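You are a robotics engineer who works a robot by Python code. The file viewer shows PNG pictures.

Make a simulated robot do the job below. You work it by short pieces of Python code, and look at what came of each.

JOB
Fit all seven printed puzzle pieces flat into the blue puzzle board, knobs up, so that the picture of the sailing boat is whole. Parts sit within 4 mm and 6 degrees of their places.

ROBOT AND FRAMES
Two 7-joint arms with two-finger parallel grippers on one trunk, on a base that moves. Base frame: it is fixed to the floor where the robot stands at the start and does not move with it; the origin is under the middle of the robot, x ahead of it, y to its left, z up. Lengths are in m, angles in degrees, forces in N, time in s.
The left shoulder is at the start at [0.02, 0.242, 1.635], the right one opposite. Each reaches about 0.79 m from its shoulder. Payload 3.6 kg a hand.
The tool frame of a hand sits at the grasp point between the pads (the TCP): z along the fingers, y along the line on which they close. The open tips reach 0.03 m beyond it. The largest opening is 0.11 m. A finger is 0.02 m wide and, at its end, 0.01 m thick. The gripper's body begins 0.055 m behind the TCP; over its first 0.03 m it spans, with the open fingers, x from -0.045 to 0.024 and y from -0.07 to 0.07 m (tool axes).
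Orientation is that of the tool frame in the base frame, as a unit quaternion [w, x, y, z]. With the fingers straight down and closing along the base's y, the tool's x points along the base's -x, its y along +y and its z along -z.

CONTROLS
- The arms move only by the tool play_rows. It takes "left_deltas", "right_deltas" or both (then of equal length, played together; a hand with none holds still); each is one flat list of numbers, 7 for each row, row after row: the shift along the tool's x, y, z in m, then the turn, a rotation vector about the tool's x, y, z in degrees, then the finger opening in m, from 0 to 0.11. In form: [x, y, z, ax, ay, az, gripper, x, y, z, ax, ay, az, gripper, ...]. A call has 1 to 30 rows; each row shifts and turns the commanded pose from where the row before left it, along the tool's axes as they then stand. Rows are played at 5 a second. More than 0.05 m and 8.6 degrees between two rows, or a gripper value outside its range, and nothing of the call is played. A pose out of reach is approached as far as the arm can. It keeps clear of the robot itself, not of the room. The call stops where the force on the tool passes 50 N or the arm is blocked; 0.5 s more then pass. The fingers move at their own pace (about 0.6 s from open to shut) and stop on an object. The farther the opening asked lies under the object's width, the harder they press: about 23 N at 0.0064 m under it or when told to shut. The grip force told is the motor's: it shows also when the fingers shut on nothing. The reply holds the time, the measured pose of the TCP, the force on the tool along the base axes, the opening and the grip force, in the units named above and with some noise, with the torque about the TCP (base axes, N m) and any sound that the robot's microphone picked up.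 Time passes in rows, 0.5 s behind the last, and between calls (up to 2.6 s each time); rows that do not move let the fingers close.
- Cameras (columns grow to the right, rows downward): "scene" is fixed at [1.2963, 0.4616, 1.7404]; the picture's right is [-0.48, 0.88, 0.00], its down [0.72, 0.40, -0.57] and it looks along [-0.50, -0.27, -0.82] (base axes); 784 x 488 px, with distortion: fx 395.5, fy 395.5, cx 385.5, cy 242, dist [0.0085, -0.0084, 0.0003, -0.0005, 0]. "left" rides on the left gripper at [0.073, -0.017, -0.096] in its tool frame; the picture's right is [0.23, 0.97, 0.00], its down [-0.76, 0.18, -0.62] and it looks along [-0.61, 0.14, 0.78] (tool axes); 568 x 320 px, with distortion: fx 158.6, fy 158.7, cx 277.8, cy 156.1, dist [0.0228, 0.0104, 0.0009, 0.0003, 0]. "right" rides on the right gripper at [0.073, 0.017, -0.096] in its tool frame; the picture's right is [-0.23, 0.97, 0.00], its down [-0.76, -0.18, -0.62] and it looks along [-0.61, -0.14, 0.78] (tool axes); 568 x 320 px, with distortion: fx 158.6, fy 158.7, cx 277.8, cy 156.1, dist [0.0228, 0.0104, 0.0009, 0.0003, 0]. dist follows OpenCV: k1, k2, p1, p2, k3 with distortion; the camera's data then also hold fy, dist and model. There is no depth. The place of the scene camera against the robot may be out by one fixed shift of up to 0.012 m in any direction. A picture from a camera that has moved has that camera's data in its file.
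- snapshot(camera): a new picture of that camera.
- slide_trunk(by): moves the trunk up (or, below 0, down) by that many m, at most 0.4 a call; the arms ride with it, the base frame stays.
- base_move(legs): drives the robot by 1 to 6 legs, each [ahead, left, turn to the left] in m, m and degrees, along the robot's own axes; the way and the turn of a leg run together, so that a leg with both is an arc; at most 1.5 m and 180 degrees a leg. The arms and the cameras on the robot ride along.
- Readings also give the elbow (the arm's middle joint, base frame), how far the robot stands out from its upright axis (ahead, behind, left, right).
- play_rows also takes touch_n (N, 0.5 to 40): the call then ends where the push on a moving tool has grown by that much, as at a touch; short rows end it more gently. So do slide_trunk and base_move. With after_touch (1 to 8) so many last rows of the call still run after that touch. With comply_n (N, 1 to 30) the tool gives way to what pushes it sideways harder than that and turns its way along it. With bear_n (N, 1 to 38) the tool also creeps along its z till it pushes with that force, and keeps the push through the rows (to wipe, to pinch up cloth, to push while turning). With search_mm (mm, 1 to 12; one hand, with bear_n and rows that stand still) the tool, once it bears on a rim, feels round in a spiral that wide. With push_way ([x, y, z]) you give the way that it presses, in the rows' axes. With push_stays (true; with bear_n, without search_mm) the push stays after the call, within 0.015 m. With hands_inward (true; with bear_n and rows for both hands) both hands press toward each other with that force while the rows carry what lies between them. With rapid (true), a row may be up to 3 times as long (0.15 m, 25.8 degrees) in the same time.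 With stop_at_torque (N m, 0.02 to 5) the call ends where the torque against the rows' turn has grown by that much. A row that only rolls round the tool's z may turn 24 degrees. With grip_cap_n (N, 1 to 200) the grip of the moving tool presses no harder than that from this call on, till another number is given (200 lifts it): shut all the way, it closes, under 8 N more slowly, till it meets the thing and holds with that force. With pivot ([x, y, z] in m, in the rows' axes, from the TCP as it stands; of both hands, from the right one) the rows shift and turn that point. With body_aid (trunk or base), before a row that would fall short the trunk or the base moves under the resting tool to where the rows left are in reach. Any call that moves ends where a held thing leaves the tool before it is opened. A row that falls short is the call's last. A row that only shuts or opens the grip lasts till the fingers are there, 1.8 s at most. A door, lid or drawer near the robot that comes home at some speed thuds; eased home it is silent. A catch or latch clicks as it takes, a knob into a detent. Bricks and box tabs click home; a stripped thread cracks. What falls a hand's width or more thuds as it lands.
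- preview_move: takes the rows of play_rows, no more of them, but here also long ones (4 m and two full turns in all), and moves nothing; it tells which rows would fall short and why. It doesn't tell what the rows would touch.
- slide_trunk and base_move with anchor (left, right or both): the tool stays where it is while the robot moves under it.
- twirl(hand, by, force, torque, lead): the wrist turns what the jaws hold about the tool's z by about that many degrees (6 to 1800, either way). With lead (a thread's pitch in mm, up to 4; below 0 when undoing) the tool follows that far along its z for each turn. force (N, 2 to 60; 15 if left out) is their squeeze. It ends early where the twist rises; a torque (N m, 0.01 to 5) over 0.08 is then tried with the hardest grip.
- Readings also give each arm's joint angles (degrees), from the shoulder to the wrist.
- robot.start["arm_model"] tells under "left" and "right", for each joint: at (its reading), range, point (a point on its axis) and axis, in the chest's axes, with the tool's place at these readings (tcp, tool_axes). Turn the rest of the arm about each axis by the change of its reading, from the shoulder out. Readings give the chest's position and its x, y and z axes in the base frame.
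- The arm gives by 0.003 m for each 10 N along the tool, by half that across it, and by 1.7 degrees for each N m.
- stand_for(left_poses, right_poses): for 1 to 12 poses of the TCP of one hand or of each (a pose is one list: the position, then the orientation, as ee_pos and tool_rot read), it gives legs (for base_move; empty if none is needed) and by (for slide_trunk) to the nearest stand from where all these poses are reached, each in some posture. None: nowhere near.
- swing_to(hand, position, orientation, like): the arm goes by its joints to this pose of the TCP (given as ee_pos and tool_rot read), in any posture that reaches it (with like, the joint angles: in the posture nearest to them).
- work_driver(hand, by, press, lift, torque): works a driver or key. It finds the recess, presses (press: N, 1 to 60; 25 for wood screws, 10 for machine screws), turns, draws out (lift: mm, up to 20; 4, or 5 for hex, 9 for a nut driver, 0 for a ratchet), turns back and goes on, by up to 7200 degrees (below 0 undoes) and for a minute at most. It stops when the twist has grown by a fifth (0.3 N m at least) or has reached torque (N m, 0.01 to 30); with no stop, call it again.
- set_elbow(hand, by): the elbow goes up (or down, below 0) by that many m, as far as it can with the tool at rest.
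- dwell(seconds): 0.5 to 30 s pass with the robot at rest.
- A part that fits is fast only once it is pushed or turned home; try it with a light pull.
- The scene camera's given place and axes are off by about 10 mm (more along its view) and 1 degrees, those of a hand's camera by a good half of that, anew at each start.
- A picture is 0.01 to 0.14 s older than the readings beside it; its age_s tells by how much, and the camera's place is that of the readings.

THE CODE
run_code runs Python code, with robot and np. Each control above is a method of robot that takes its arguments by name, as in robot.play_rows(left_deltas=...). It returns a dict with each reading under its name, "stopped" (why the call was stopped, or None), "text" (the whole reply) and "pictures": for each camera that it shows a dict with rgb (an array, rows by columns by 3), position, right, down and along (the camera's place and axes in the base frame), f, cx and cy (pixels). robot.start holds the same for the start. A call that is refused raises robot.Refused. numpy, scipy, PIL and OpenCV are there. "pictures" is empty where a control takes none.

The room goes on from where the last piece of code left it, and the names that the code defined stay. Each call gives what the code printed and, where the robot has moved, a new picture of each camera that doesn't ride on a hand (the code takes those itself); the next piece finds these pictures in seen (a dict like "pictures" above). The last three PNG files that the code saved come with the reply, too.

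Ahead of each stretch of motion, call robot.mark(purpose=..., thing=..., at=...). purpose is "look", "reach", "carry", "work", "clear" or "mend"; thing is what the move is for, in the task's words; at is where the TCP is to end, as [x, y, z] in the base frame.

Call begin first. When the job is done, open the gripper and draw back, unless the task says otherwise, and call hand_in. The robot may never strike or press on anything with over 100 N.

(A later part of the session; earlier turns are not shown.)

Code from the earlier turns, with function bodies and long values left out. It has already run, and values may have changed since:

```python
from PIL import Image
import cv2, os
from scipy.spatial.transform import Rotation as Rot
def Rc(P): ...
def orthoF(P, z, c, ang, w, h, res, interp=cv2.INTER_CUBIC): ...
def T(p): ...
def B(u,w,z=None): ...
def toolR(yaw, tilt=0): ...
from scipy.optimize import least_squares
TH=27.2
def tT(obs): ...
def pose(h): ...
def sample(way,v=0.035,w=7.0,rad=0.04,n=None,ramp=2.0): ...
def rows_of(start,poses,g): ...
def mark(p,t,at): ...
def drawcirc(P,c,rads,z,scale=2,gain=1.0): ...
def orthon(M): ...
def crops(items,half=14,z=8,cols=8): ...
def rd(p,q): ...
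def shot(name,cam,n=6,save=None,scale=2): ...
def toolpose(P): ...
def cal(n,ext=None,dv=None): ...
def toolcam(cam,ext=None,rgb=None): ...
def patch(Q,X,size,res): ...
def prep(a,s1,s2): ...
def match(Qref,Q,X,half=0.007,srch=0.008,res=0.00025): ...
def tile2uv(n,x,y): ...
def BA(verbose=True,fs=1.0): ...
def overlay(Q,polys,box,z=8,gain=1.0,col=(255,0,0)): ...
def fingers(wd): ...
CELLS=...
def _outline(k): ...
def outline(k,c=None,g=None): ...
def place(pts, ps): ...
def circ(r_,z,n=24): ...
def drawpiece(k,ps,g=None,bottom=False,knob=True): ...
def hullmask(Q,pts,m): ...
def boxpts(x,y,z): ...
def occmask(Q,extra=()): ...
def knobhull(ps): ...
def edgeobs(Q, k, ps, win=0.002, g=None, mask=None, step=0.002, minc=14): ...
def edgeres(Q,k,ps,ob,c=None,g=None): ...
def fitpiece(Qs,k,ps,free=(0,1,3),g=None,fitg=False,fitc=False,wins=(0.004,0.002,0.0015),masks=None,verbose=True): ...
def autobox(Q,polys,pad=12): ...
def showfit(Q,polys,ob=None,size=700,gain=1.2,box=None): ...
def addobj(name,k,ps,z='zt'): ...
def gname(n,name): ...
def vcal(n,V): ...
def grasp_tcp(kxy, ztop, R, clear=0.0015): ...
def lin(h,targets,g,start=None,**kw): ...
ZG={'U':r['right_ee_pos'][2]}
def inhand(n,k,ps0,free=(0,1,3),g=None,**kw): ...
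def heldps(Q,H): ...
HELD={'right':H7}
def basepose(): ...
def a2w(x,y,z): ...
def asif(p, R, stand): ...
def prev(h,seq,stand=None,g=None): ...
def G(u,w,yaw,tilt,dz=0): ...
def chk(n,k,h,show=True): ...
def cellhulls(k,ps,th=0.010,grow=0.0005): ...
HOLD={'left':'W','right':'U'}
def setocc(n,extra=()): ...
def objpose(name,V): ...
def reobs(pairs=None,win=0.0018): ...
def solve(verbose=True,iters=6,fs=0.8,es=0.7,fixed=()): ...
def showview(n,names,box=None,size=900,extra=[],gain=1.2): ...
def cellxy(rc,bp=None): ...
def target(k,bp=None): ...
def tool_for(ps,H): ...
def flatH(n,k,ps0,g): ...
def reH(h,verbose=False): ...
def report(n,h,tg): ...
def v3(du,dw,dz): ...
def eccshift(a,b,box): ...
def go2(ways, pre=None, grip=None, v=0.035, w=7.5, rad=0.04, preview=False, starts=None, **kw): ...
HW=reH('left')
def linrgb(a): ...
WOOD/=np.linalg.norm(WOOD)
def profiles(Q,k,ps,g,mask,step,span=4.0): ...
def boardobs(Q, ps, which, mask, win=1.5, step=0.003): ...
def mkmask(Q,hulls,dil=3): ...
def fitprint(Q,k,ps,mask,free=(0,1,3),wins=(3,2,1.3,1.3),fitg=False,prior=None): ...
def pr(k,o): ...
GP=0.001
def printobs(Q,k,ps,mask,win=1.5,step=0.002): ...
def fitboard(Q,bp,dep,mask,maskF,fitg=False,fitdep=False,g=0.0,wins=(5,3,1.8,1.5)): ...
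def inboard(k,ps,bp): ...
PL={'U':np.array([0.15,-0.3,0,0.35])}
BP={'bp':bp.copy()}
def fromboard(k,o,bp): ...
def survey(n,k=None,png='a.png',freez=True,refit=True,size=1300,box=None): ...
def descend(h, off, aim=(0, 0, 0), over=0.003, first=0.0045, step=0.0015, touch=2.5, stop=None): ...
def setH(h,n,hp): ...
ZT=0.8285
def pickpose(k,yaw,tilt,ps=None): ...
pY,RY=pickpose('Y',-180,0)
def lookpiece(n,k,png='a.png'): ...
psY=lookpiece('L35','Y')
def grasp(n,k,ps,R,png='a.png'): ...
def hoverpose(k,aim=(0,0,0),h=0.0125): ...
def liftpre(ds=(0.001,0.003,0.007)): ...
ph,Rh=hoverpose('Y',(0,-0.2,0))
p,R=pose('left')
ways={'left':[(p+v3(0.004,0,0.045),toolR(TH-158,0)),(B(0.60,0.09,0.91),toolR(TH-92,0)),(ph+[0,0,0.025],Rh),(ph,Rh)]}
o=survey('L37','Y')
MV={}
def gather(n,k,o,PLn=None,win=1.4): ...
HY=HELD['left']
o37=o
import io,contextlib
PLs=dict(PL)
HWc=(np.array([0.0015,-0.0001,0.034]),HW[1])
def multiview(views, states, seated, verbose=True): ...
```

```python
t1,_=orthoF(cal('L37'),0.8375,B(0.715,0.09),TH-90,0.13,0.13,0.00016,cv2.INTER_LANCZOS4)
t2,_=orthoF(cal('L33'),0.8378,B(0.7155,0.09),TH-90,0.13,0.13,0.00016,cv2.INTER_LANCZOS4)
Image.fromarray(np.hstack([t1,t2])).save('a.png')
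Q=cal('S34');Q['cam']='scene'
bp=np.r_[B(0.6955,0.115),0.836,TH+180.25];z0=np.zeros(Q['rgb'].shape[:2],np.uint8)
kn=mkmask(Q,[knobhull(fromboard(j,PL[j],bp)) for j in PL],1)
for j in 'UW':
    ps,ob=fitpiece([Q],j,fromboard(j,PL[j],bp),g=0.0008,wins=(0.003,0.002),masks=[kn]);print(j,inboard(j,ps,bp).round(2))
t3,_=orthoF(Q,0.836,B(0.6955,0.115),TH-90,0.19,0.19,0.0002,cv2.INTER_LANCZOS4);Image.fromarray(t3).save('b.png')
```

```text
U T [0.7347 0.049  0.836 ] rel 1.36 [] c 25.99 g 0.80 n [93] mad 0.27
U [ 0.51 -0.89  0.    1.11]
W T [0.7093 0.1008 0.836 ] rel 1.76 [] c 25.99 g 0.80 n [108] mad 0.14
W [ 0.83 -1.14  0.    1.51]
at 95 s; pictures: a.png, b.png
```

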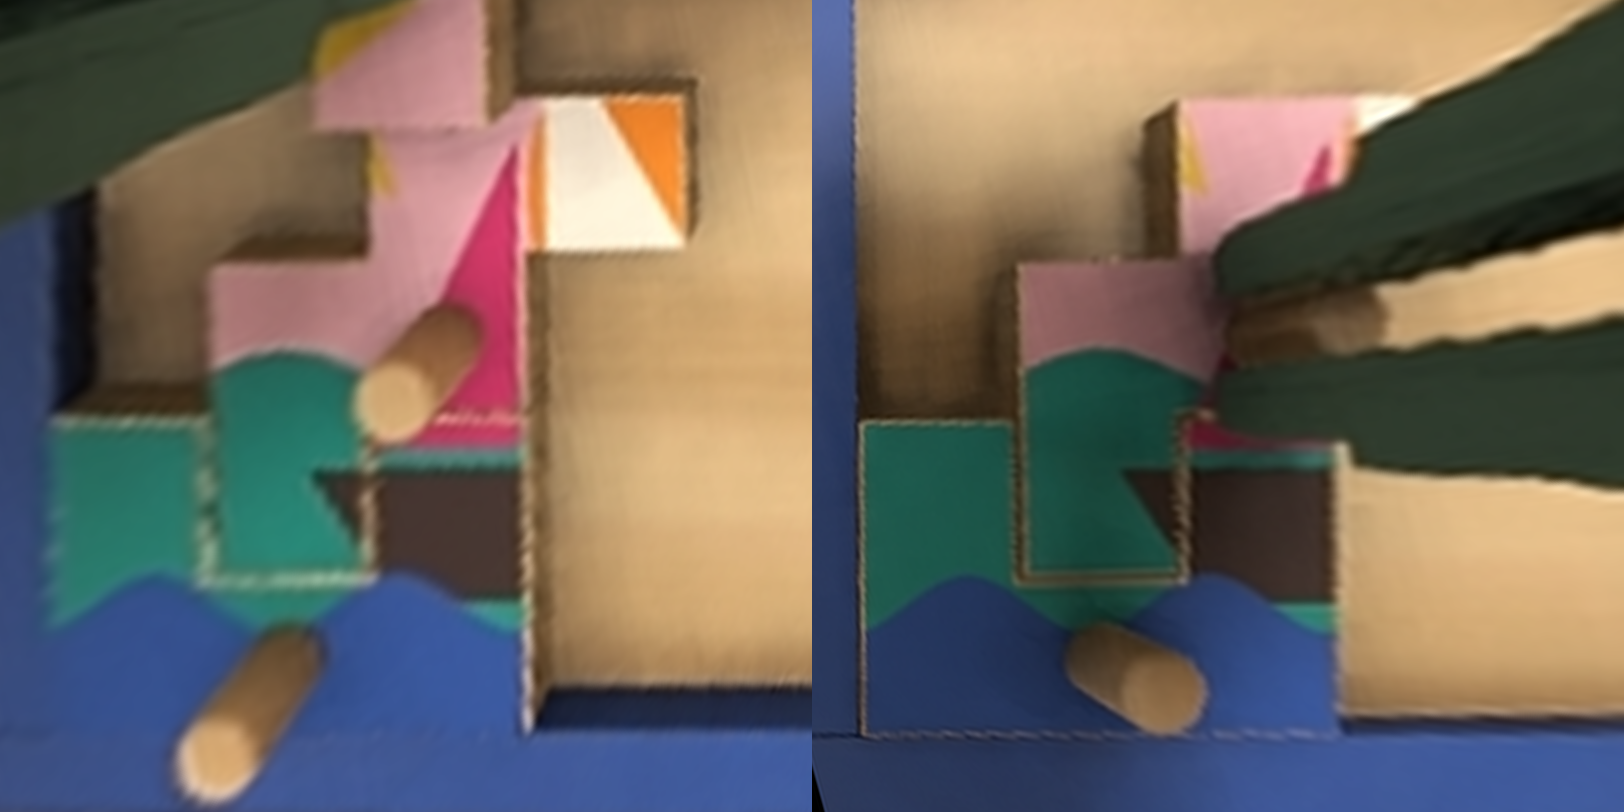

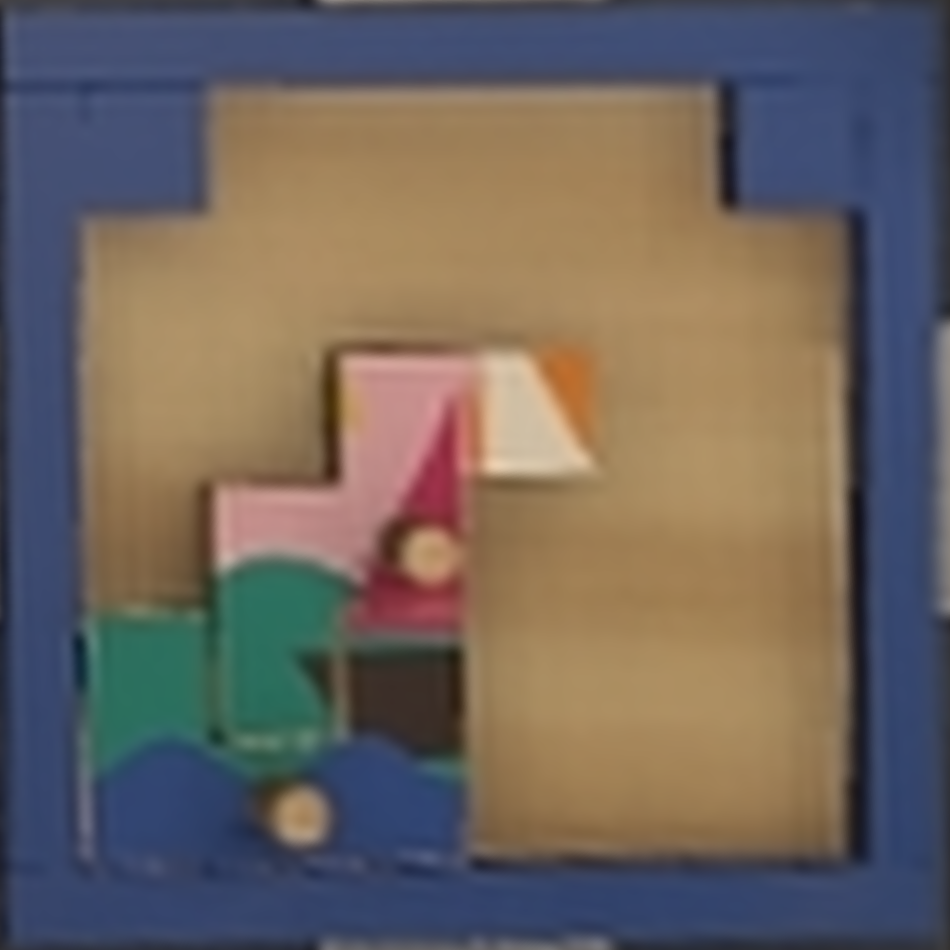

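```python
CAL=dict(g=np.array([-0.3,-0.46,-0.1]),dep=np.array([7.65]),dz=np.array([0.65]),gp=np.array([1.0,1.1]),rot=np.zeros(3))
def viewQ(n,V):
    D=MV[n];Q=dict(D['Q']);v=V['v'+n]
    M=Rot.from_rotvec(np.radians(V['rot'])).as_matrix()@Rc(Q)@Rot.from_rotvec(np.radians(v[3:])).as_matrix()
    Q['right'],Q['down'],Q['along']=M;Q['position']=Q['position']+v[:3]/1000;return Q
def pres(Q,k,ps,ob,V):
    return np.concatenate([edgeres(Q,k,ps,ob[ob[:,5]==t],0.026,V['gp'][t]/1000) for t in(0,1) if (ob[:,5]==t).any()]+[np.zeros(0)])
def sps(j,V,bp): s=V['s'+j]; return fromboard(j,[s[0],s[1],V['dz'][0],s[2]],bp)
def hps(n,V):
    D=MV[n];h=V['h'+n];return np.r_[fromboard(D['k'],h[:4],D['bp']),h[4:]+D.get('lean',0)+V['v'+n][3:5]]
def regather(n,V,win=1.4):
    D=MV[n];Q=viewQ(n,V);Q['lin']=D['Q'].setdefault('lin',linrgb(Q['rgb'].astype(np.float64)));base=occmask(Q);bp=D['bp'];k=D['k'];js=list(D['pcs'])
    if k:
        hp=hps(n,V);D['held']=printobs(Q,k,hp,occmask(Q,[knobhull(hp)]),win);base=base|mkmask(Q,cellhulls(k,hp,0.008,-0.0003),1)
    kn=mkmask(Q,[knobhull(sps(j,V,bp)) for j in js])
    mF=base|kn|mkmask(Q,[x for j in js for x in cellhulls(j,sps(j,V,bp),0.008,0.001)])
    D['occ']=boardobs(Q,bp,'occ',mF,win+.4);D['top']=boardobs(Q,bp,'top',mF,min(win+.4,2));D['foot']=boardobs(Q,bp-[0,0,0.0077,0],'foot',mF,win+.4)
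    D['pcs']={j:printobs(Q,j,sps(j,V,bp),base|kn,win) for j in js}
def multiview(views,V0,seated=(),same={},fixed=(),tilt=0.4,verbose=True,priors={},show=None):
    X={k:np.array(v,float) for k,v in V0.items()}
    keys=list(CAL)
    for n in views:
        D=MV[n];X.setdefault('v'+n,np.zeros(6));keys.append('v'+n)
        for j in D['pcs']: X.setdefault('s'+j,np.array(PL[j])[[0,1,3]].astype(float));keys.append('s'+j)
        if D['k']: X.setdefault('h'+n,np.r_[inboard(D['k'],D['hp'],D['bp']),0,0]);keys.append('h'+n)
    keys=[k for k in dict.fromkeys(keys) if k not in fixed];sz=np.cumsum([0]+[len(X[k]) for k in keys])
    def un(x): V=dict(X);V.update({k:x[sz[i]:sz[i+1]] for i,k in enumerate(keys)});return V
    def res(x,det=False):
        V=un(x);r={}
        for n in views:
            D=MV[n];Q=viewQ(n,V);bp=D['bp']
            for i,t in enumerate(('occ','top','foot')):
                if len(D[t]): r[n,t]=edgeres(Q,'B',bp-[0,0,V['dep'][0]/1000*(t=='foot'),0],D[t],0.026,V['g'][i]/1000)
            for j,ob in D['pcs'].items(): r[n,j]=pres(Q,j,sps(j,V,bp),ob,V)
            if D['k']: r[n,'held']=pres(Q,D['k'],hps(n,V),D['held'],V)
        if det: return r
        pri=[V['g']/1.0,(V['dep']-8)/1,V['dz']/1.5,(V['gp']-1)/0.5,V['rot']/0.3]+[V['v'+n]/np.array([3,3,3,tilt,tilt,.5]) for n in views]+[(V['h'+n][2:3]-V['dz'])/0.1 for n in seated]
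        pri+=[V['h'+n][4:]/0.15 for n in views if MV[n]['k']]+[(V['h'+n][[0,1,3]]-V['s'+j])/0.05 for n,j in same.items()]+[f(V) for f in priors.values()]
        return np.r_[np.concatenate(list(r.values())),np.concatenate(pri)*0.25]
    s=least_squares(res,np.concatenate([X[k] for k in keys]),loss='soft_l1',f_scale=0.15)
    V=un(s.x);S_=un(np.sqrt(np.diag(np.linalg.inv(s.jac.T@s.jac)))*0.25)
    if verbose:
        for k in keys:
            if show is None or k[0] not in 'vh' or k[1:] in show: print(k,V[k].round(2),'+-',S_[k].round(2))
        print('; '.join('%s/%s %d %.2f'%(*k,len(v),np.median(np.abs(v))) for k,v in res(s.x,True).items() if len(v) and (show is None or k[0] in show)))
    return V
def showmv(n,V,size=1300,box=None):
    D=MV[n];Q=viewQ(n,V);bp=D['bp'];polys=drawpiece('B',bp,g=V['g'][0]/1000);ob=[D['occ'],D['top'],D['foot']]
    for j in D['pcs']: polys+=drawpiece(j,sps(j,V,bp),g=V['gp'][0]/1000);ob.append(D['pcs'][j])
    if D['k']: polys+=drawpiece(D['k'],hps(n,V),g=V['gp'][0]/1000);ob.append(D['held'])
    b=box or autobox(Q,drawpiece('B',bp,g=0),6); b=(max(b[0],60),max(b[1],0),min(b[2],500),min(b[3],215))
    return showfit(Q,polys,np.vstack(ob),size,1.3,b)
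views=['L29','L30','L33','L37']
VV=multiview(views,CAL,['L30','L33'],{'L33':'W'},verbose=False)
for it in range(2):
    for n in views: regather(n,VV)
    VV=multiview(views,VV,['L30','L33'],{'L33':'W'},verbose=it==1)
Image.fromarray(showmv('L37',VV,1400,(255,30,425,200))).save('a.png')
```

```text
g [-0.33 -0.66 -0.08] +- [0.13 0.11 0.11]
dep [7.44] +- [0.08]
dz [1.09] +- [0.17]
gp [0.97 1.2 ] +- [0.03 0.1 ]
rot [ 0.07  0.   -0.  ] +- [0.17 0.18 0.17]
vL29 [ 0.77  0.37  1.   -0.04 -0.01  0.02] +- [0.29 0.2  0.32 0.15 0.17 0.2 ]
sU [ 0.73 -0.43  0.28] +- [0.14 0.11 0.11]
hL29 [ 2.16  2.21 15.58 -0.46 -0.06 -0.01] +- [0.19 0.13 0.32 0.21 0.18 0.15]
vL30 [ 0.5   0.64  1.02  0.01  0.07 -0.02] +- [0.26 0.17 0.29 0.15 0.17 0.2 ]
hL30 [1.37 0.67 0.98 0.51 0.02 0.03] +- [0.17 0.12 0.24 0.2  0.14 0.16]
vL33 [ 0.39  0.82  1.11  0.01  0.1  -0.07] +- [0.26 0.17 0.29 0.15 0.17 0.2 ]
hL33 [ 0.73 -0.97  1.08  0.61  0.03 -0.07] +- [0.16 0.1  0.19 0.12 0.15 0.2 ]
vL37 [-0.6  -0.19  2.28  0.35  0.11  0.02] +- [0.29 0.49 0.64 0.23 0.19 0.2 ]
sW [ 1.02 -1.13  0.63] +- [0.17 0.18 0.12]
hL37 [ 0.51 -1.87 15.21 -0.16  0.04 -0.06] +- [0.16 0.21 0.42 0.11 0.17 0.19]
L29/occ 29 0.10; L29/top 76 0.07; L29/foot 73 0.09; L29/U 54 0.10; L29/held 52 0.10; L30/occ 28 0.08; L30/top 77 0.08; L30/foot 73 0.08; L30/U 50 0.07; L30/held 48 0.08; L33/occ 28 0.14; L33/top 76 0.08; L33/foot 73 0.09; L33/U 39 0.06; L33/held 52 0.09; L37/occ 6 0.14; L37/top 67 0.08; L37/foot 69 0.20; L37/W 61 0.09; L37/U 30 0.22; L37/held 66 0.04
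at 95 s; pictures: a.png
```

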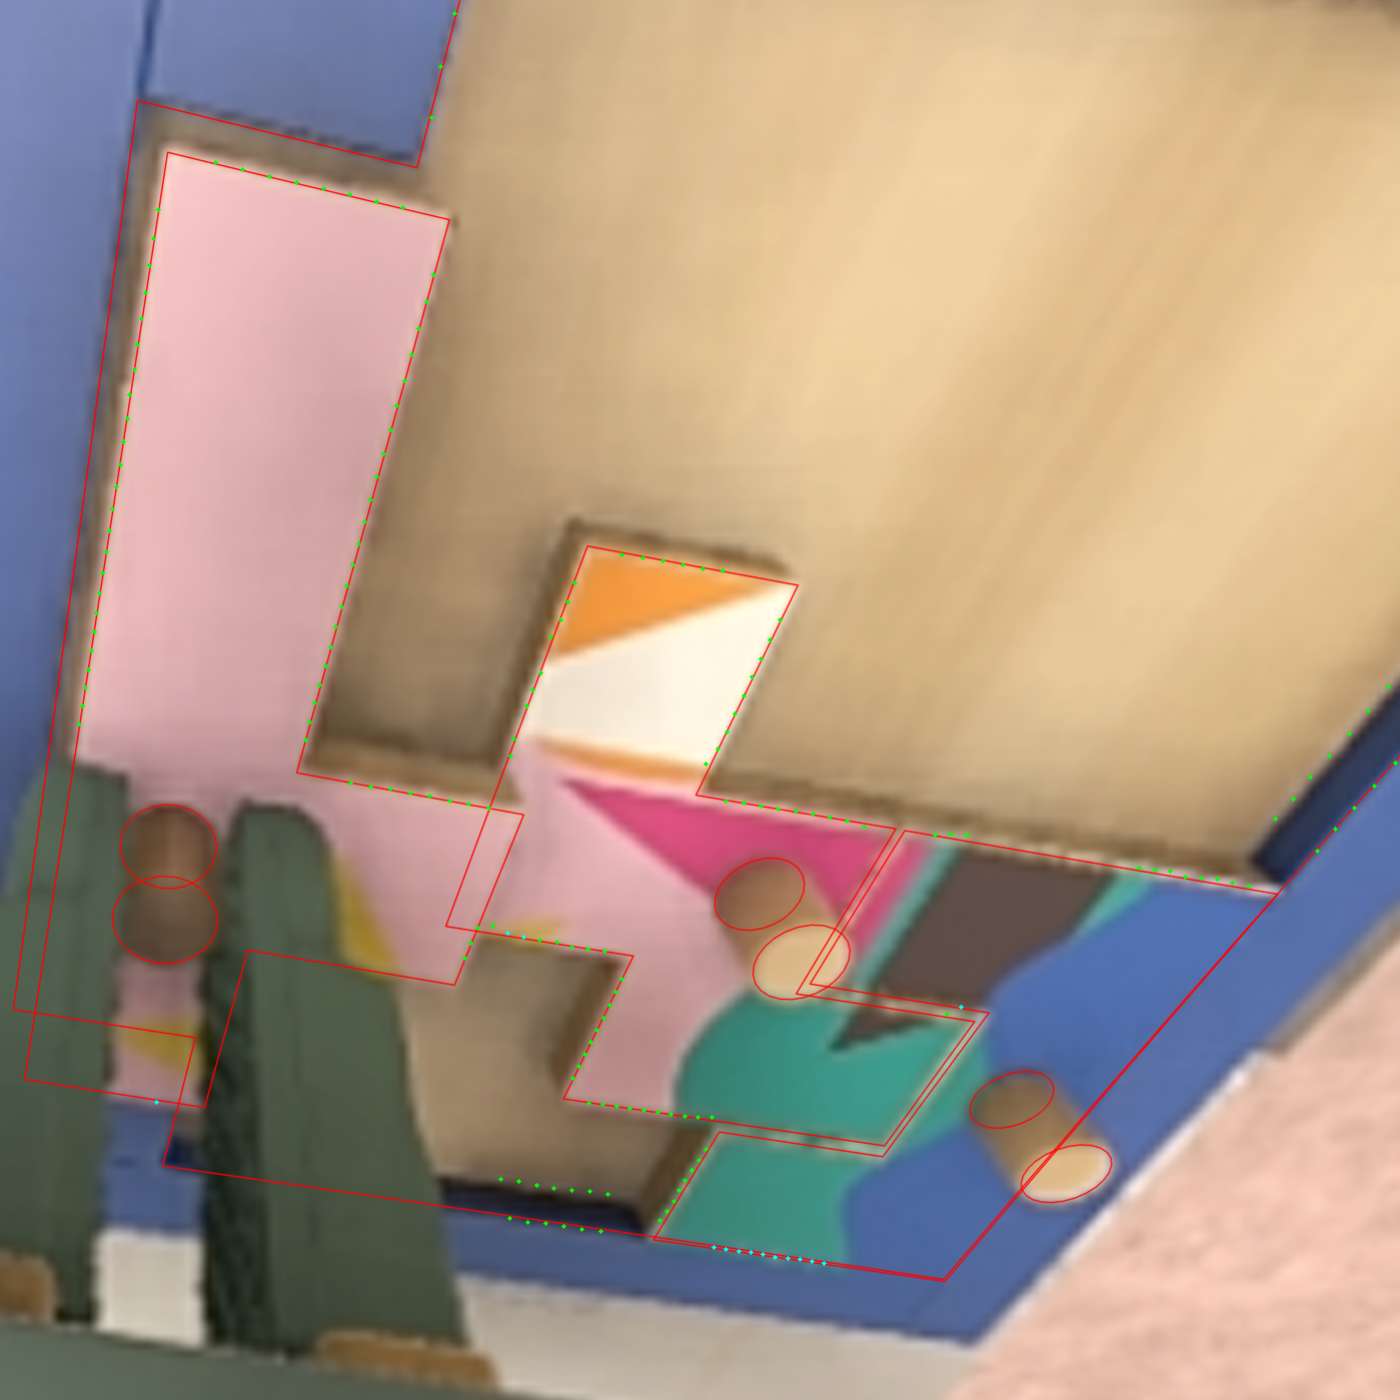

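```python
for k in CAL: CAL[k]=VV[k].copy()
for j in 'UW': PL[j]=np.array([VV['s'+j][0],VV['s'+j][1],1.0,VV['s'+j][2]])
def measure(n,k,png='a.png',seated=False,box=None):
    with contextlib.redirect_stdout(io.StringIO()) as f: o=survey(n,k,png=None)
    print([l_ for l_ in f.getvalue().split('\n') if l_.startswith('held')])
    gather(n,k,o,PLn=PL)
    if k: MV[n]['lean']=o['hp'][4:]
    V=dict(CAL); pri={j:(lambda V,j=j:(V['s'+j]-PL[j][[0,1,3]])/np.array([.5,.5,.5])) for j in PL}
    for it in range(3):
        V=multiview([n],V,[n] if seated else [],fixed=list(CAL),tilt=0.25,verbose=it==2,priors=pri)
        if it<2: regather(n,V)
    if png: Image.fromarray(showmv(n,V,1300,box)).save(png)
    LAST.update(V=V,n=n)
    if k:
        off=V['h'+n][:4].copy();off[2]-=CAL['dz'][0];print('==> held',k,'u,w,z,turn',off.round(2));return off
LAST={}
off=np.array([0.6,-2.0,14.1,-0.15])
r=descend('left',off,aim=(0,-0.7,0))
shot('L38','left',n=10)
off=measure('L38','Y')
```

```text
t 97.2 stopped: stopped in row 10 (left hand): the force on the tool changed by as much as was asked; the commanded pose now lies on the row's line, as far along as the tool got
left T [0.708  0.1813 0.8685] yaw -1.7 tilt 0.4 F [-0.2, 0.3, 1.0] w 0.0107 g 22.7 elbowT [ 0.816 -0.087  1.038] q [17.9, -3.8, -21.4, 84.5, 45.7, -124.6, 154.0]
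right T [ 0.3073 -0.02    0.9081] yaw -75.0 tilt 15.1 F [0.0, -0.8, 0.4] w 0.0197 g 0.0 elbowT [ 0.081 -0.231  1.202] q [-23.0, 68.0, -29.6, 136.5, 41.2, -72.6, 66.7]
base T [ 0.6021 -0.2325] -90.1 chest [0.7309, 0.6667, 1.3315] out [0.47, 0.312, 0.298, 0.601]
["left joints allow a turn about the tool's z of: [350.0, -10.0]", 'stops so far: 1', "stopped in row 10 (left hand): the force on the tool changed by as much as was asked; the commanded pose now lies on the row's line, as far along as the tool got"]
['held Y shift in hand [0.08 0.21] turn -0.14 n 64 mad 0.08 | free z: dz 0.06 lean [ 0.21 -0.14]']
vL38 [-1.96 -0.94  3.28  0.47  0.16  0.21] +- [0.19 0.37 0.5  0.17 0.06 0.03]
sU [ 0.48 -0.25  0.15] +- [0.12 0.21 0.32]
sW [ 1.18 -1.35  0.71] +- [0.16 0.11 0.12]
hL38 [-0.16  0.5   1.71  0.19 -0.77  0.04] +- [0.11 0.12 0.49 0.11 0.68 0.17]
L38/occ 6 0.02; L38/top 67 0.06; L38/foot 69 0.18; L38/U 34 0.13; L38/W 71 0.06; L38/held 71 0.07
==> held Y u,w,z,turn [-0.16  0.5   0.62  0.19]
at 97 s; pictures: scene, a.png
```

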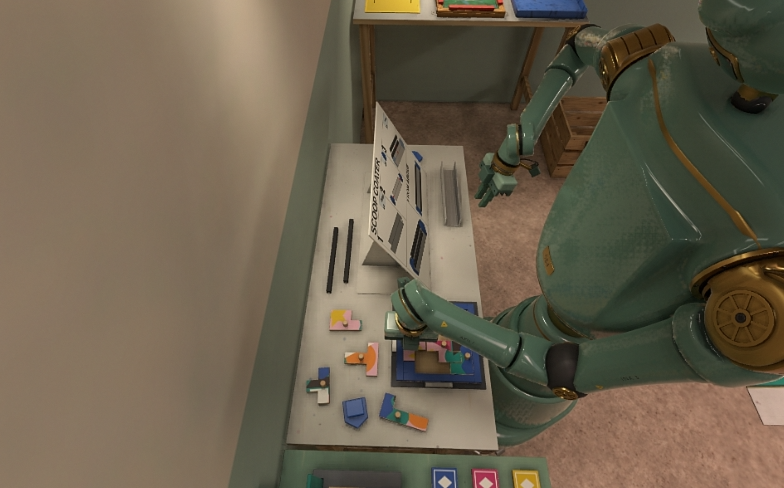

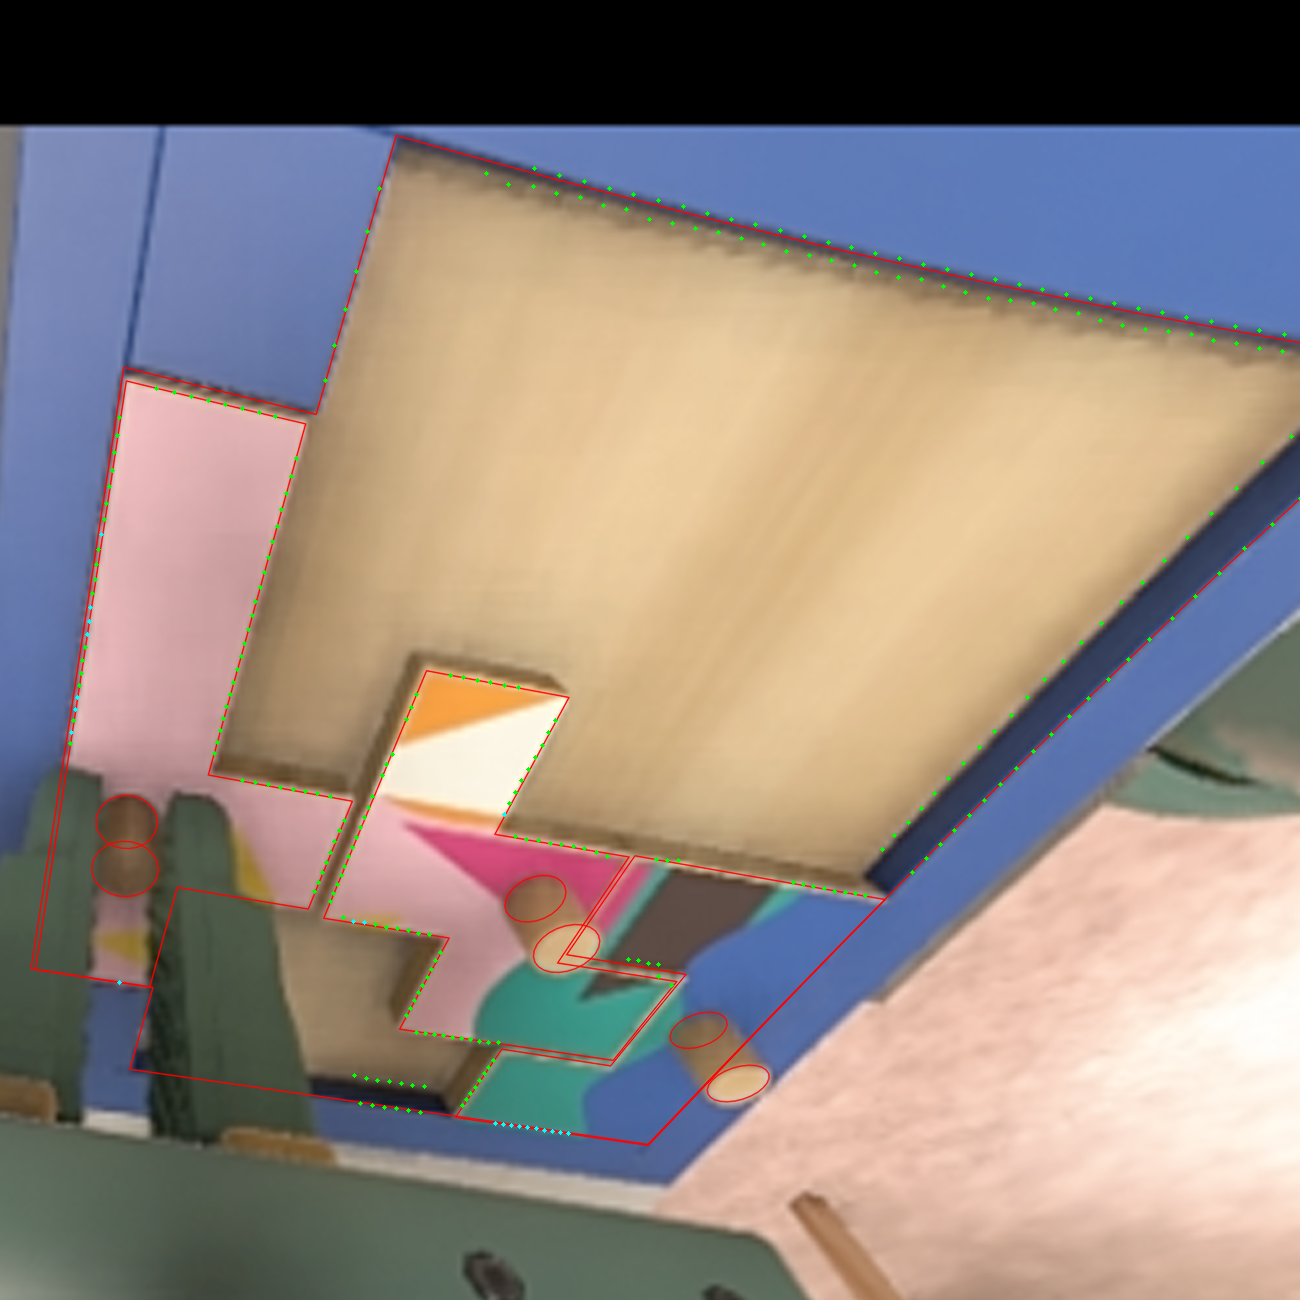

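```python
PL['Y']=np.array([-0.16,0.5,1.0,0.19])
pP,RP=pickpose('P',-92,12)
p,R=pose('left')
def relpre(): 
    p,R=pose('left'); return {'left':[(p,R,0.02),(p+[0,0,0.004],R,0.02)]}
ways={'left':[(p+[0,0,0.04],R),(pP+v3(0.01,-0.03,0.05),RP),(pP+[0,0,0.03],RP)]}
go2(ways,relpre(),w=8.2,preview=True)
print(prev('left',ways['left']+[(pP,RP),G(0.76,0.128,-93,12,0.05),G(0.76,0.128,-93,12,0.008)]))
mark('reach','P-shaped puzzle piece',pP)
r=go2(ways,relpre(),w=8.2,rad=0.025,grip={'left':0.026});HOLD['left']=None
psP=lookpiece('L39','P')
```

```text
17 rows every row is in reach
every row is in reach
t 101.6 stopped: None
left T [0.6634 0.3259 0.8917] yaw -91.9 tilt 12.1 F [-1.5, -0.4, -0.1] w 0.0254 g 0.0 elbowT [0.815 0.044 1.128] q [49.0, -1.7, -47.8, 48.0, 50.9, -88.8, 60.2]
right T [ 0.3074 -0.0199  0.908 ] yaw -75.0 tilt 15.1 F [0.0, -0.2, 0.1] w 0.0197 g 0.1 elbowT [ 0.081 -0.231  1.202] q [-23.0, 68.0, -29.6, 136.5, 41.2, -72.6, 66.7]
base T [ 0.6021 -0.2326] -90.1 chest [0.731, 0.6664, 1.3313] out [0.59, 0.312, 0.306, 0.601]
["left joints allow a turn about the tool's z of: [240.0, -130.0]", 'stops so far: 1']
P [0.6618 0.3327 0.8275] rel 2.22 [] g 1.00 n 68 mad 0.122 sd [0.08 0.1  0.17 3.  ]
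P free z [0.6618 0.3332 0.8264] rel 1.76 [] g 1.00 n 70 mad 0.080 sd [0.11 0.22 0.45 0.23 3.  ]
at 102 s; pictures: scene, a.png
```

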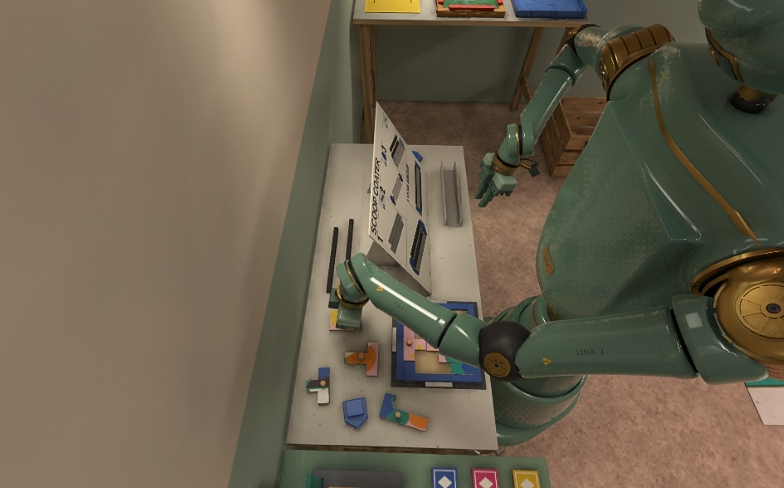

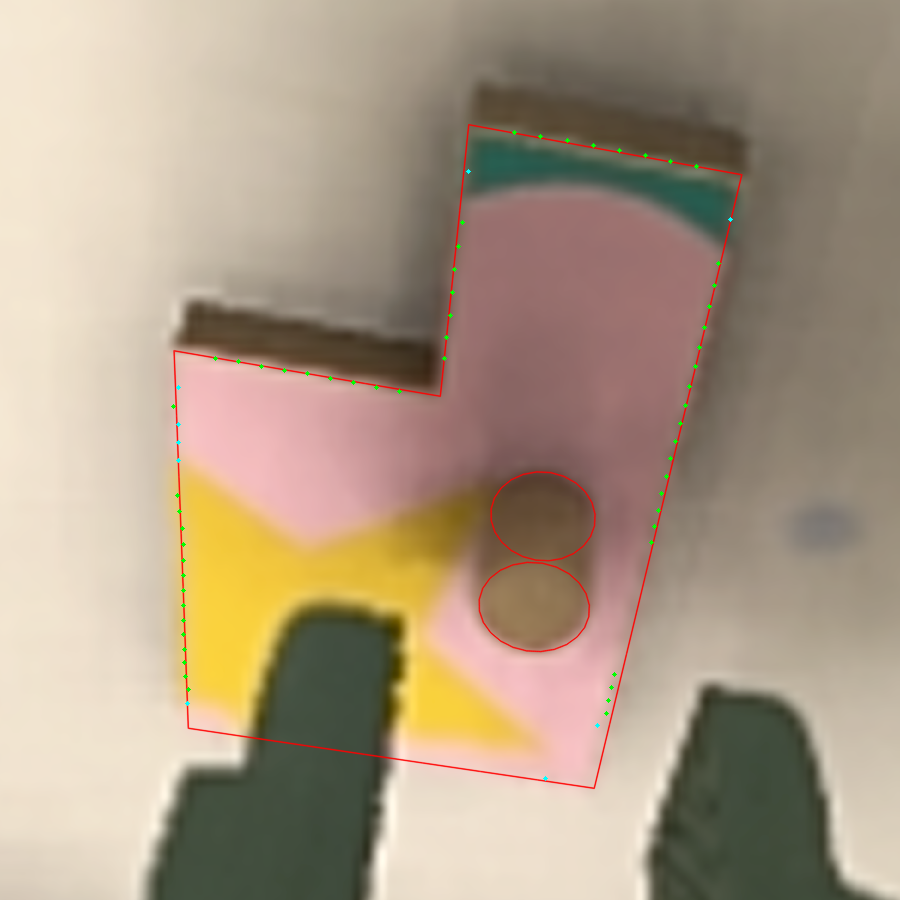

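```python
WG=np.array([185.,155,112]);WG/=np.linalg.norm(WG)
def printobs(Q,k,ps,mask,win=1.5,step=0.002):
    out=[]
    for i,t,u0,m,offs,pr_,side in profiles(Q,k,ps,GP,mask,step,span=win+2.6):
        gm=np.where(pr_<0.0031,pr_*12.92,1.055*np.maximum(pr_,1e-6)**(1/2.4)-0.055)
        ins=(offs>-win-1.8)&(offs<-win-0.6); a=gm[ins].mean(0); ap=a-(a@WG)*WG; x=None
        sel=np.where((offs>=-win-0.4)&(offs<=win+1.4))[0]
        if np.linalg.norm(ap)>0.05:
            al=gm@ap/(ap@ap); fl=al[sel].min()
            if np.ptp(al[ins])<0.25 and fl<0.45:
                lev=(1+np.clip(fl,0,1)*0.6)/2; j=sel[np.argmax(al[sel]<lev)]
                x=offs[j-1]+0.1*(al[j-1]-lev)/(al[j-1]-al[j]+1e-9); typ=0
                if abs(x)>win or al[j-8]-al[j+5]<0.25: x=None
        if x is None and not side:
            b=gm[(offs>win+.6)&(offs<win+1.6)].mean(0); d=a-b
            if np.linalg.norm(d)>0.16:
                al=(gm-b)@d/(d@d)
                if np.ptp(al[ins])<0.2 and np.ptp(al[(offs>win+.6)&(offs<win+1.6)])<0.2 and al[sel].min()>-0.2 and al[sel].max()<1.25:
                    j=sel[np.argmax(al[sel]<0.5)]; x=offs[j-1]+0.1*(al[j-1]-.5)/(al[j-1]-al[j]+1e-9)-0.2; typ=1
                    if abs(x)>win: x=None
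        if x is not None: out.append((i,t,*(u0+m*x),1,typ))
    return np.array(out).reshape(-1,6)
# profiles across a green and a pink near edge
Q=cal('L39');ps=psP
for i,t,u0,m,offs,pr_,side in profiles(Q,'P',ps,GP,occmask(Q),0.009,span=4):
    if side and 0.4<t<0.6:
        gm=255*np.where(pr_<0.0031,pr_*12.92,1.055*pr_**(1/2.4)-0.055)[::5]; Yl=gm@[.299,.587,.114]
        print(i,'Y ',Yl.round(0));print(i,'Cr',(gm[:,0]-Yl).round(0));print(i,'Cb',(gm[:,2]-Yl).round(0))
VV.update({k:v for k,v in LAST['V'].items() if k[0] in 'vh'})
views=['L29','L30','L33','L37','L38']
for it in range(2):
    for n in views: regather(n,VV)
    VV=multiview(views,VV,['L30','L33','L38'],{'L33':'W'},verbose=it==1)
```

```text
g [-0.39 -0.91 -0.16] +- [0.12 0.1  0.11]
dep [7.22] +- [0.08]
dz [1.29] +- [0.13]
gp [1.12 1.36] +- [0.03 0.09]
rot [-0.44  0.19  0.16] +- [0.26 0.22 0.21]
vL29 [ 1.46  0.13  1.51  0.33 -0.38 -0.03] +- [0.3  0.21 0.33 0.19 0.26 0.22]
sU [ 0.63 -0.82 -0.02] +- [0.12 0.11 0.1 ]
hL29 [ 2.17  3.09 15.28  0.43  0.01 -0.05] +- [0.19 0.14 0.31 0.19 0.14 0.18]
vL30 [ 1.06  0.61  1.48  0.43 -0.24 -0.07] +- [0.26 0.18 0.29 0.2  0.25 0.22]
hL30 [ 1.84  1.18  1.25  1.08  0.08 -0.01] +- [0.16 0.11 0.17 0.19 0.2  0.15]
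vL33 [ 0.95  0.78  1.56  0.44 -0.2  -0.1 ] +- [0.27 0.18 0.3  0.2  0.25 0.22]
hL33 [ 1.08 -0.7   1.42  0.35  0.07 -0.06] +- [0.18 0.14 0.26 0.29 0.2  0.2 ]
vL37 [-0.95 -0.93  2.17 -0.35  0.37  0.04] +- [0.28 0.45 0.51 0.25 0.28 0.22]
sW [ 1.26 -0.95  0.14] +- [0.12 0.14 0.11]
hL37 [-0.58 -1.66 17.33  0.11 -0.51  0.05] +- [0.15 0.2  0.54 0.15 0.79 0.18]
vL38 [-2.11 -1.62  3.29 -0.18  0.35  0.21] +- [0.26 0.35 0.44 0.23 0.28 0.22]
hL38 [-0.75  0.15  1.31  0.28  0.02 -0.02] +- [0.15 0.17 0.17 0.12 0.15 0.16]
L29/occ 29 0.27; L29/top 76 0.10; L29/foot 73 0.11; L29/U 58 0.15; L29/held 52 0.08; L30/occ 28 0.26; L30/top 77 0.09; L30/foot 73 0.11; L30/U 49 0.13; L30/held 54 0.10; L33/occ 29 0.28; L33/top 76 0.09; L33/foot 72 0.13; L33/U 40 0.07; L33/held 54 0.18; L37/occ 6 0.07; L37/top 62 0.07; L37/foot 68 0.21; L37/W 60 0.13; L37/U 33 0.17; L37/held 66 0.11; L38/occ 6 0.04; L38/top 49 0.04; L38/foot 33 0.12; L38/U 33 0.13; L38/W 70 0.15; L38/held 47 0.03
at 102 s; pictures: none, as the robot has not moved
```

```python
Q=cal('L39');np.set_printoptions(linewidth=200)
acc={}
for i,t,u0,m,offs,pr_,side in profiles(Q,'P',psP,GP,occmask(Q),0.002,span=4):
    gm=255*np.where(pr_<0.0031,pr_*12.92,1.055*pr_**(1/2.4)-0.055)[::5]
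    if side or (t<0.45): acc.setdefault((i,bool(side)),[]).append(gm)
print('off',offs[::5])
for key,v in acc.items():
    gm=np.mean(v,0);Yl=gm@[.299,.587,.114];print(key,len(v));print(' Y ',Yl.round(0));print(' Cr',(gm[:,0]-Yl).round(0));print(' Cb',(gm[:,2]-Yl).round(0))
r=grasp('L40','P',psP,RP)
```

```text
off [-4.  -3.5 -3.  -2.5 -2.  -1.5 -1.  -0.5  0.   0.5  1.   1.5  2.   2.5  3.   3.5  4. ]
(0, True) 8
 Y  [78. 68. 62. 60. 60. 67. 79. 88. 84. 71. 61. 59. 58. 58. 57. 58. 62.]
 Cr [ -7. -15. -21. -23. -21. -15.  -7.  -1.   4.   8.  11.  11.  11.  11.  10.  10.   9.]
 Cb [ -4.  -2.  -1.  -1.  -3.  -7. -12. -15. -18. -20. -21. -20. -19. -19. -18. -16. -15.]
(1, False) 4
 Y  [97. 97. 96. 95. 94. 94. 93. 91. 89. 87. 85. 85. 86. 88. 91. 95. 99.]
 Cr [16. 15. 14. 13. 13. 12. 12. 12. 11. 10.  9.  9.  8.  8.  8.  8.  8.]
 Cb [-11. -11. -10. -11. -11. -12. -13. -14. -15. -15. -15. -14. -14. -14. -14. -14. -15.]
(2, True) 9
 Y  [171. 171. 170. 170. 171. 172. 172. 166. 145. 109.  76.  59.  55.  55.  54.  52.  51.]
 Cr [41. 41. 41. 41. 40. 39. 36. 33. 29. 25. 21. 17. 15. 14. 13. 12. 11.]
 Cb [-17. -17. -17. -18. -19. -20. -21. -23. -24. -23. -23. -23. -22. -21. -20. -19. -18.]
(3, False) 9
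 Y  [195. 195. 195. 196. 196. 196. 195. 193. 191. 189. 187. 188. 188. 190. 192. 194. 197.]
 Cr [46. 46. 46. 46. 46. 44. 42. 38. 33. 28. 22. 18. 15. 14. 13. 13. 13.]
 Cb [-56. -60. -63. -65. -67. -67. -66. -61. -55. -46. -38. -31. -26. -23. -22. -22. -22.]
(5, False) 15
 Y  [172. 173. 174. 175. 175. 174. 169. 163. 159. 159. 161. 163. 166. 168. 170. 172. 173.]
 Cr [39. 40. 40. 40. 39. 36. 33. 28. 24. 19. 16. 14. 12. 12. 12. 12. 12.]
 Cb [-17. -16. -16. -16. -17. -18. -19. -20. -21. -21. -21. -21. -21. -21. -21. -21. -21.]
t 103.8 stopped: None
left T [0.6611 0.3277 0.8608] yaw -91.9 tilt 12.1 F [0.3, 0.4, 0.1] w 0.0106 g 23.2 elbowT [0.797 0.048 1.134] q [50.3, -4.9, -49.2, 37.1, 48.1, -79.0, 54.9]
right T [ 0.3073 -0.0199  0.908 ] yaw -75.0 tilt 15.1 F [0.5, 0.1, -0.4] w 0.0197 g 0.1 elbowT [ 0.081 -0.231  1.202] q [-23.0, 68.0, -29.6, 136.5, 41.2, -72.6, 66.7]
base T [ 0.6021 -0.2325] -90.1 chest [0.731, 0.6664, 1.3313] out [0.591, 0.312, 0.302, 0.601]
['left_mean force: [-0.13, 0.04, 0.08]', 'right_mean force: [-0.1, 0.24, 0.11]', "left joints allow a turn about the tool's z of: [230.0, -130.0]", 'stops so far: 1']
P [0.6608 0.3329 0.827 ] rel 1.68 [0. 0.] g 1.00 n 45 mad 0.146 sd [0.11 0.12 0.21 3.  ]
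P free z [0.6608 0.3329 0.827 ] rel 1.70 [0. 0.] g 1.00 n 46 mad 0.141 sd [0.21 0.41 0.5  0.29 3.  ]
in hand [0.0012 0.     0.0347]
at 104 s; pictures: scene, a.png
```

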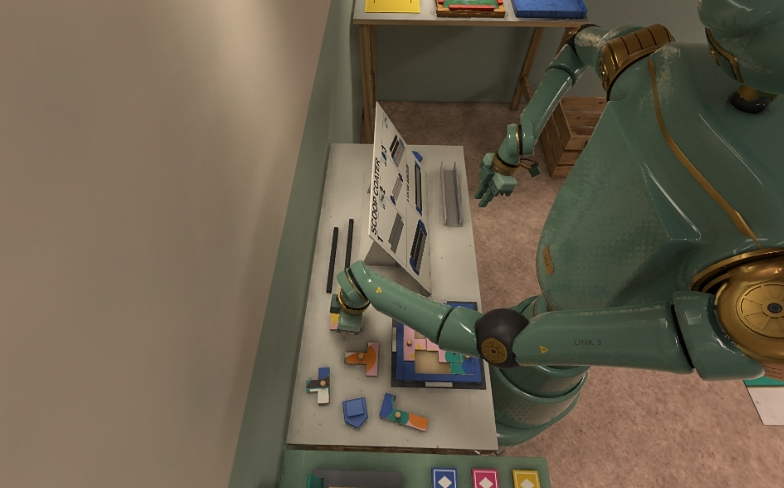

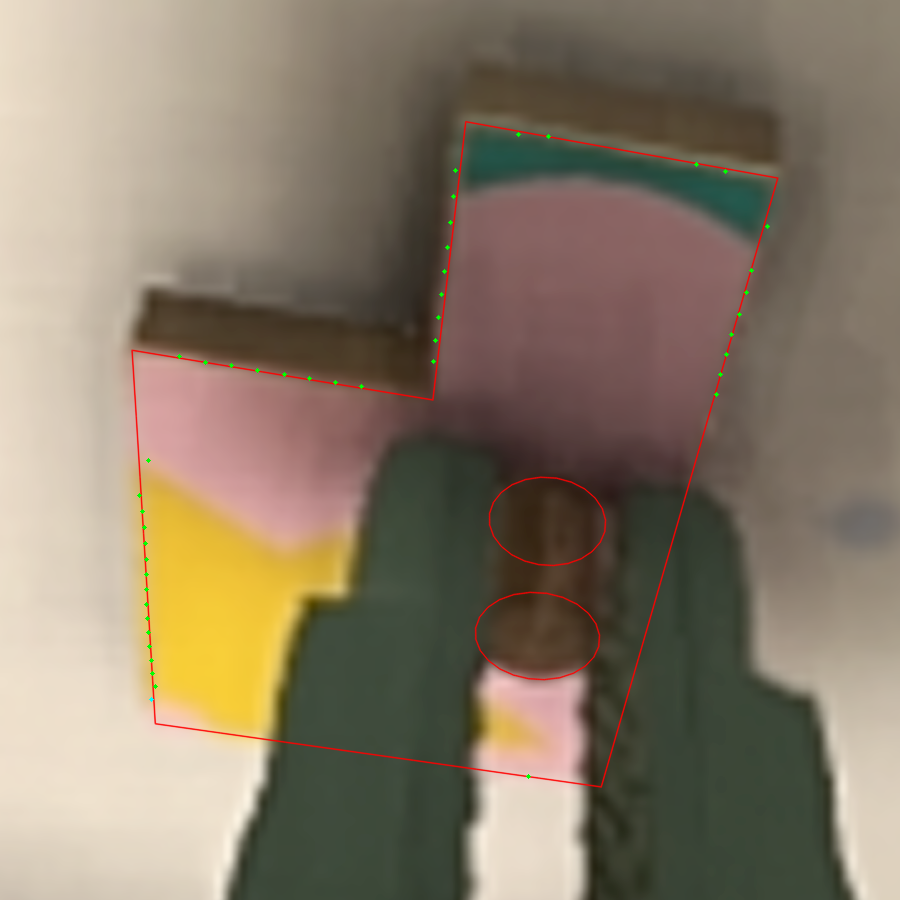

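```python
printobs_gamma=printobs
def printobs(Q,k,ps,mask,win=1.5,step=0.002):
    out=[]
    for i,t,u0,m,offs,pr_,side in profiles(Q,k,ps,GP,mask,step,span=win+2.6):
        ins=(offs>-win-1.6)&(offs<-win-0.4); a=pr_[ins].mean(0); ap=a-(a@WOOD)*WOOD; x=None
        sel=np.where((offs>=-win-0.4)&(offs<=win+1.2))[0]
        if np.linalg.norm(ap)>0.13*np.linalg.norm(a) and np.linalg.norm(ap)>0.006:
            al=pr_@ap/(ap@ap); fl=al[sel].min()
            if np.ptp(al[ins])<0.25 and fl<0.45:
                lev=(1+np.clip(fl,0,1)*0.6)/2; j=sel[np.argmax(al[sel]<lev)]
                x=offs[j-1]+0.1*(al[j-1]-lev)/(al[j-1]-al[j]+1e-9); typ=0
                if abs(x)>win or al[j-8]-al[j+5]<0.3: x=None
        if x is None and not side:
            gm=pr_**(1/2.2); a=gm[ins].mean(0); b=gm[(offs>win+.6)&(offs<win+1.6)].mean(0); d=a-b
            if np.linalg.norm(d)>0.16:
                al=(gm-b)@d/(d@d)
                if np.ptp(al[ins])<0.2 and np.ptp(al[(offs>win+.6)&(offs<win+1.6)])<0.2 and al[sel].min()>-0.2 and al[sel].max()<1.25:
                    j=sel[np.argmax(al[sel]<0.5)]; x=offs[j-1]+0.1*(al[j-1]-.5)/(al[j-1]-al[j]+1e-9)-0.2; typ=1
                    if abs(x)>win: x=None
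        if x is not None: out.append((i,t,*(u0+m*x),1,typ))
    return np.array(out).reshape(-1,6)
Q=cal('L40');hp=heldps(Q,HELD['left']);o=fitprint(Q,'P',hp,occmask(Q,[knobhull(hp)]));pr('P',o);pr('P z',fitprint(Q,'P',o[0],occmask(Q,[knobhull(hp)]),free=(0,1,2,3)));setH('left','L40',o[0])
ph,Rh=hoverpose('P',(0.4,0,0),h=0.013)
p,R=pose('left')
ways={'left':[(p+[0,0,0.05],R),(ph+[0,0,0.034],Rh),(ph,Rh)]}
go2(ways,liftpre(),v=0.03,rad=[0.03,0.015],preview=True)
mark('carry','P-shaped puzzle piece',ph-[0,0,0.013])
r=go2(ways,liftpre(),v=0.03,rad=[0.03,0.015])
shot('L41','left',n=10,save='l.png',scale=3)
off=measure('L41','P');print(T(ph))
```

```text
P [0.6606 0.3323 0.827 ] rel 1.68 [0. 0.] g 1.00 n 52 mad 0.103 sd [0.08 0.1  0.18 3.  ]
P z [0.6608 0.3315 0.8285] rel 2.41 [0. 0.] g 1.00 n 49 mad 0.134 sd [0.13 0.28 0.41 0.25 3.  ]
15 rows every row is in reach
t 107.3 stopped: None
left T [0.7626 0.1239 0.8855] yaw -93.5 tilt 11.6 F [1.2, 0.2, -0.8] w 0.0106 g 22.8 elbowT [ 0.974 -0.117  1.058] q [14.6, 27.9, -44.7, 110.6, 55.2, -108.8, 79.8]
right T [ 0.3074 -0.0201  0.9081] yaw -75.0 tilt 15.1 F [0.9, -0.3, -0.4] w 0.0197 g 0.1 elbowT [ 0.081 -0.231  1.202] q [-23.0, 67.9, -29.6, 136.4, 41.1, -72.6, 66.6]
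base T [ 0.6021 -0.2325] -90.1 chest [0.7309, 0.6669, 1.332] out [0.388, 0.312, 0.443, 0.6]
["left joints allow a turn about the tool's z of: [280.0, -120.0]", 'stops so far: 1']
['held P shift in hand [ 0.09 -0.05] turn -0.09 n 50 mad 0.25 | free z: dz 2.14 lean [0.22 0.42]']
vL41 [-1.54 -1.19 -0.03 -0.03  0.22 -0.14] +- [0.57 0.34 0.19 0.07 0.12 0.12]
sU [ 0.04 -0.31  0.05] +- [0.25 0.29 0.17]
sW [ 0.18 -0.76  0.8 ] +- [0.2  0.25 0.15]
sY [-1.11  0.17  0.39] +- [0.19 0.24 0.19]
hL41 [ 1.71 -1.82 17.91  0.67 -0.01  0.02] +- [0.22 0.44 0.32 0.18 0.14 0.15]
L41/top 34 0.08; L41/foot 34 0.15; L41/U 61 0.15; L41/W 80 0.08; L41/Y 75 0.04; L41/held 50 0.09
==> held P u,w,z,turn [ 1.71 -1.82 16.82  0.67]
[0.7612 0.1222 0.8837]
at 107 s; pictures: scene, l.png, a.png
```

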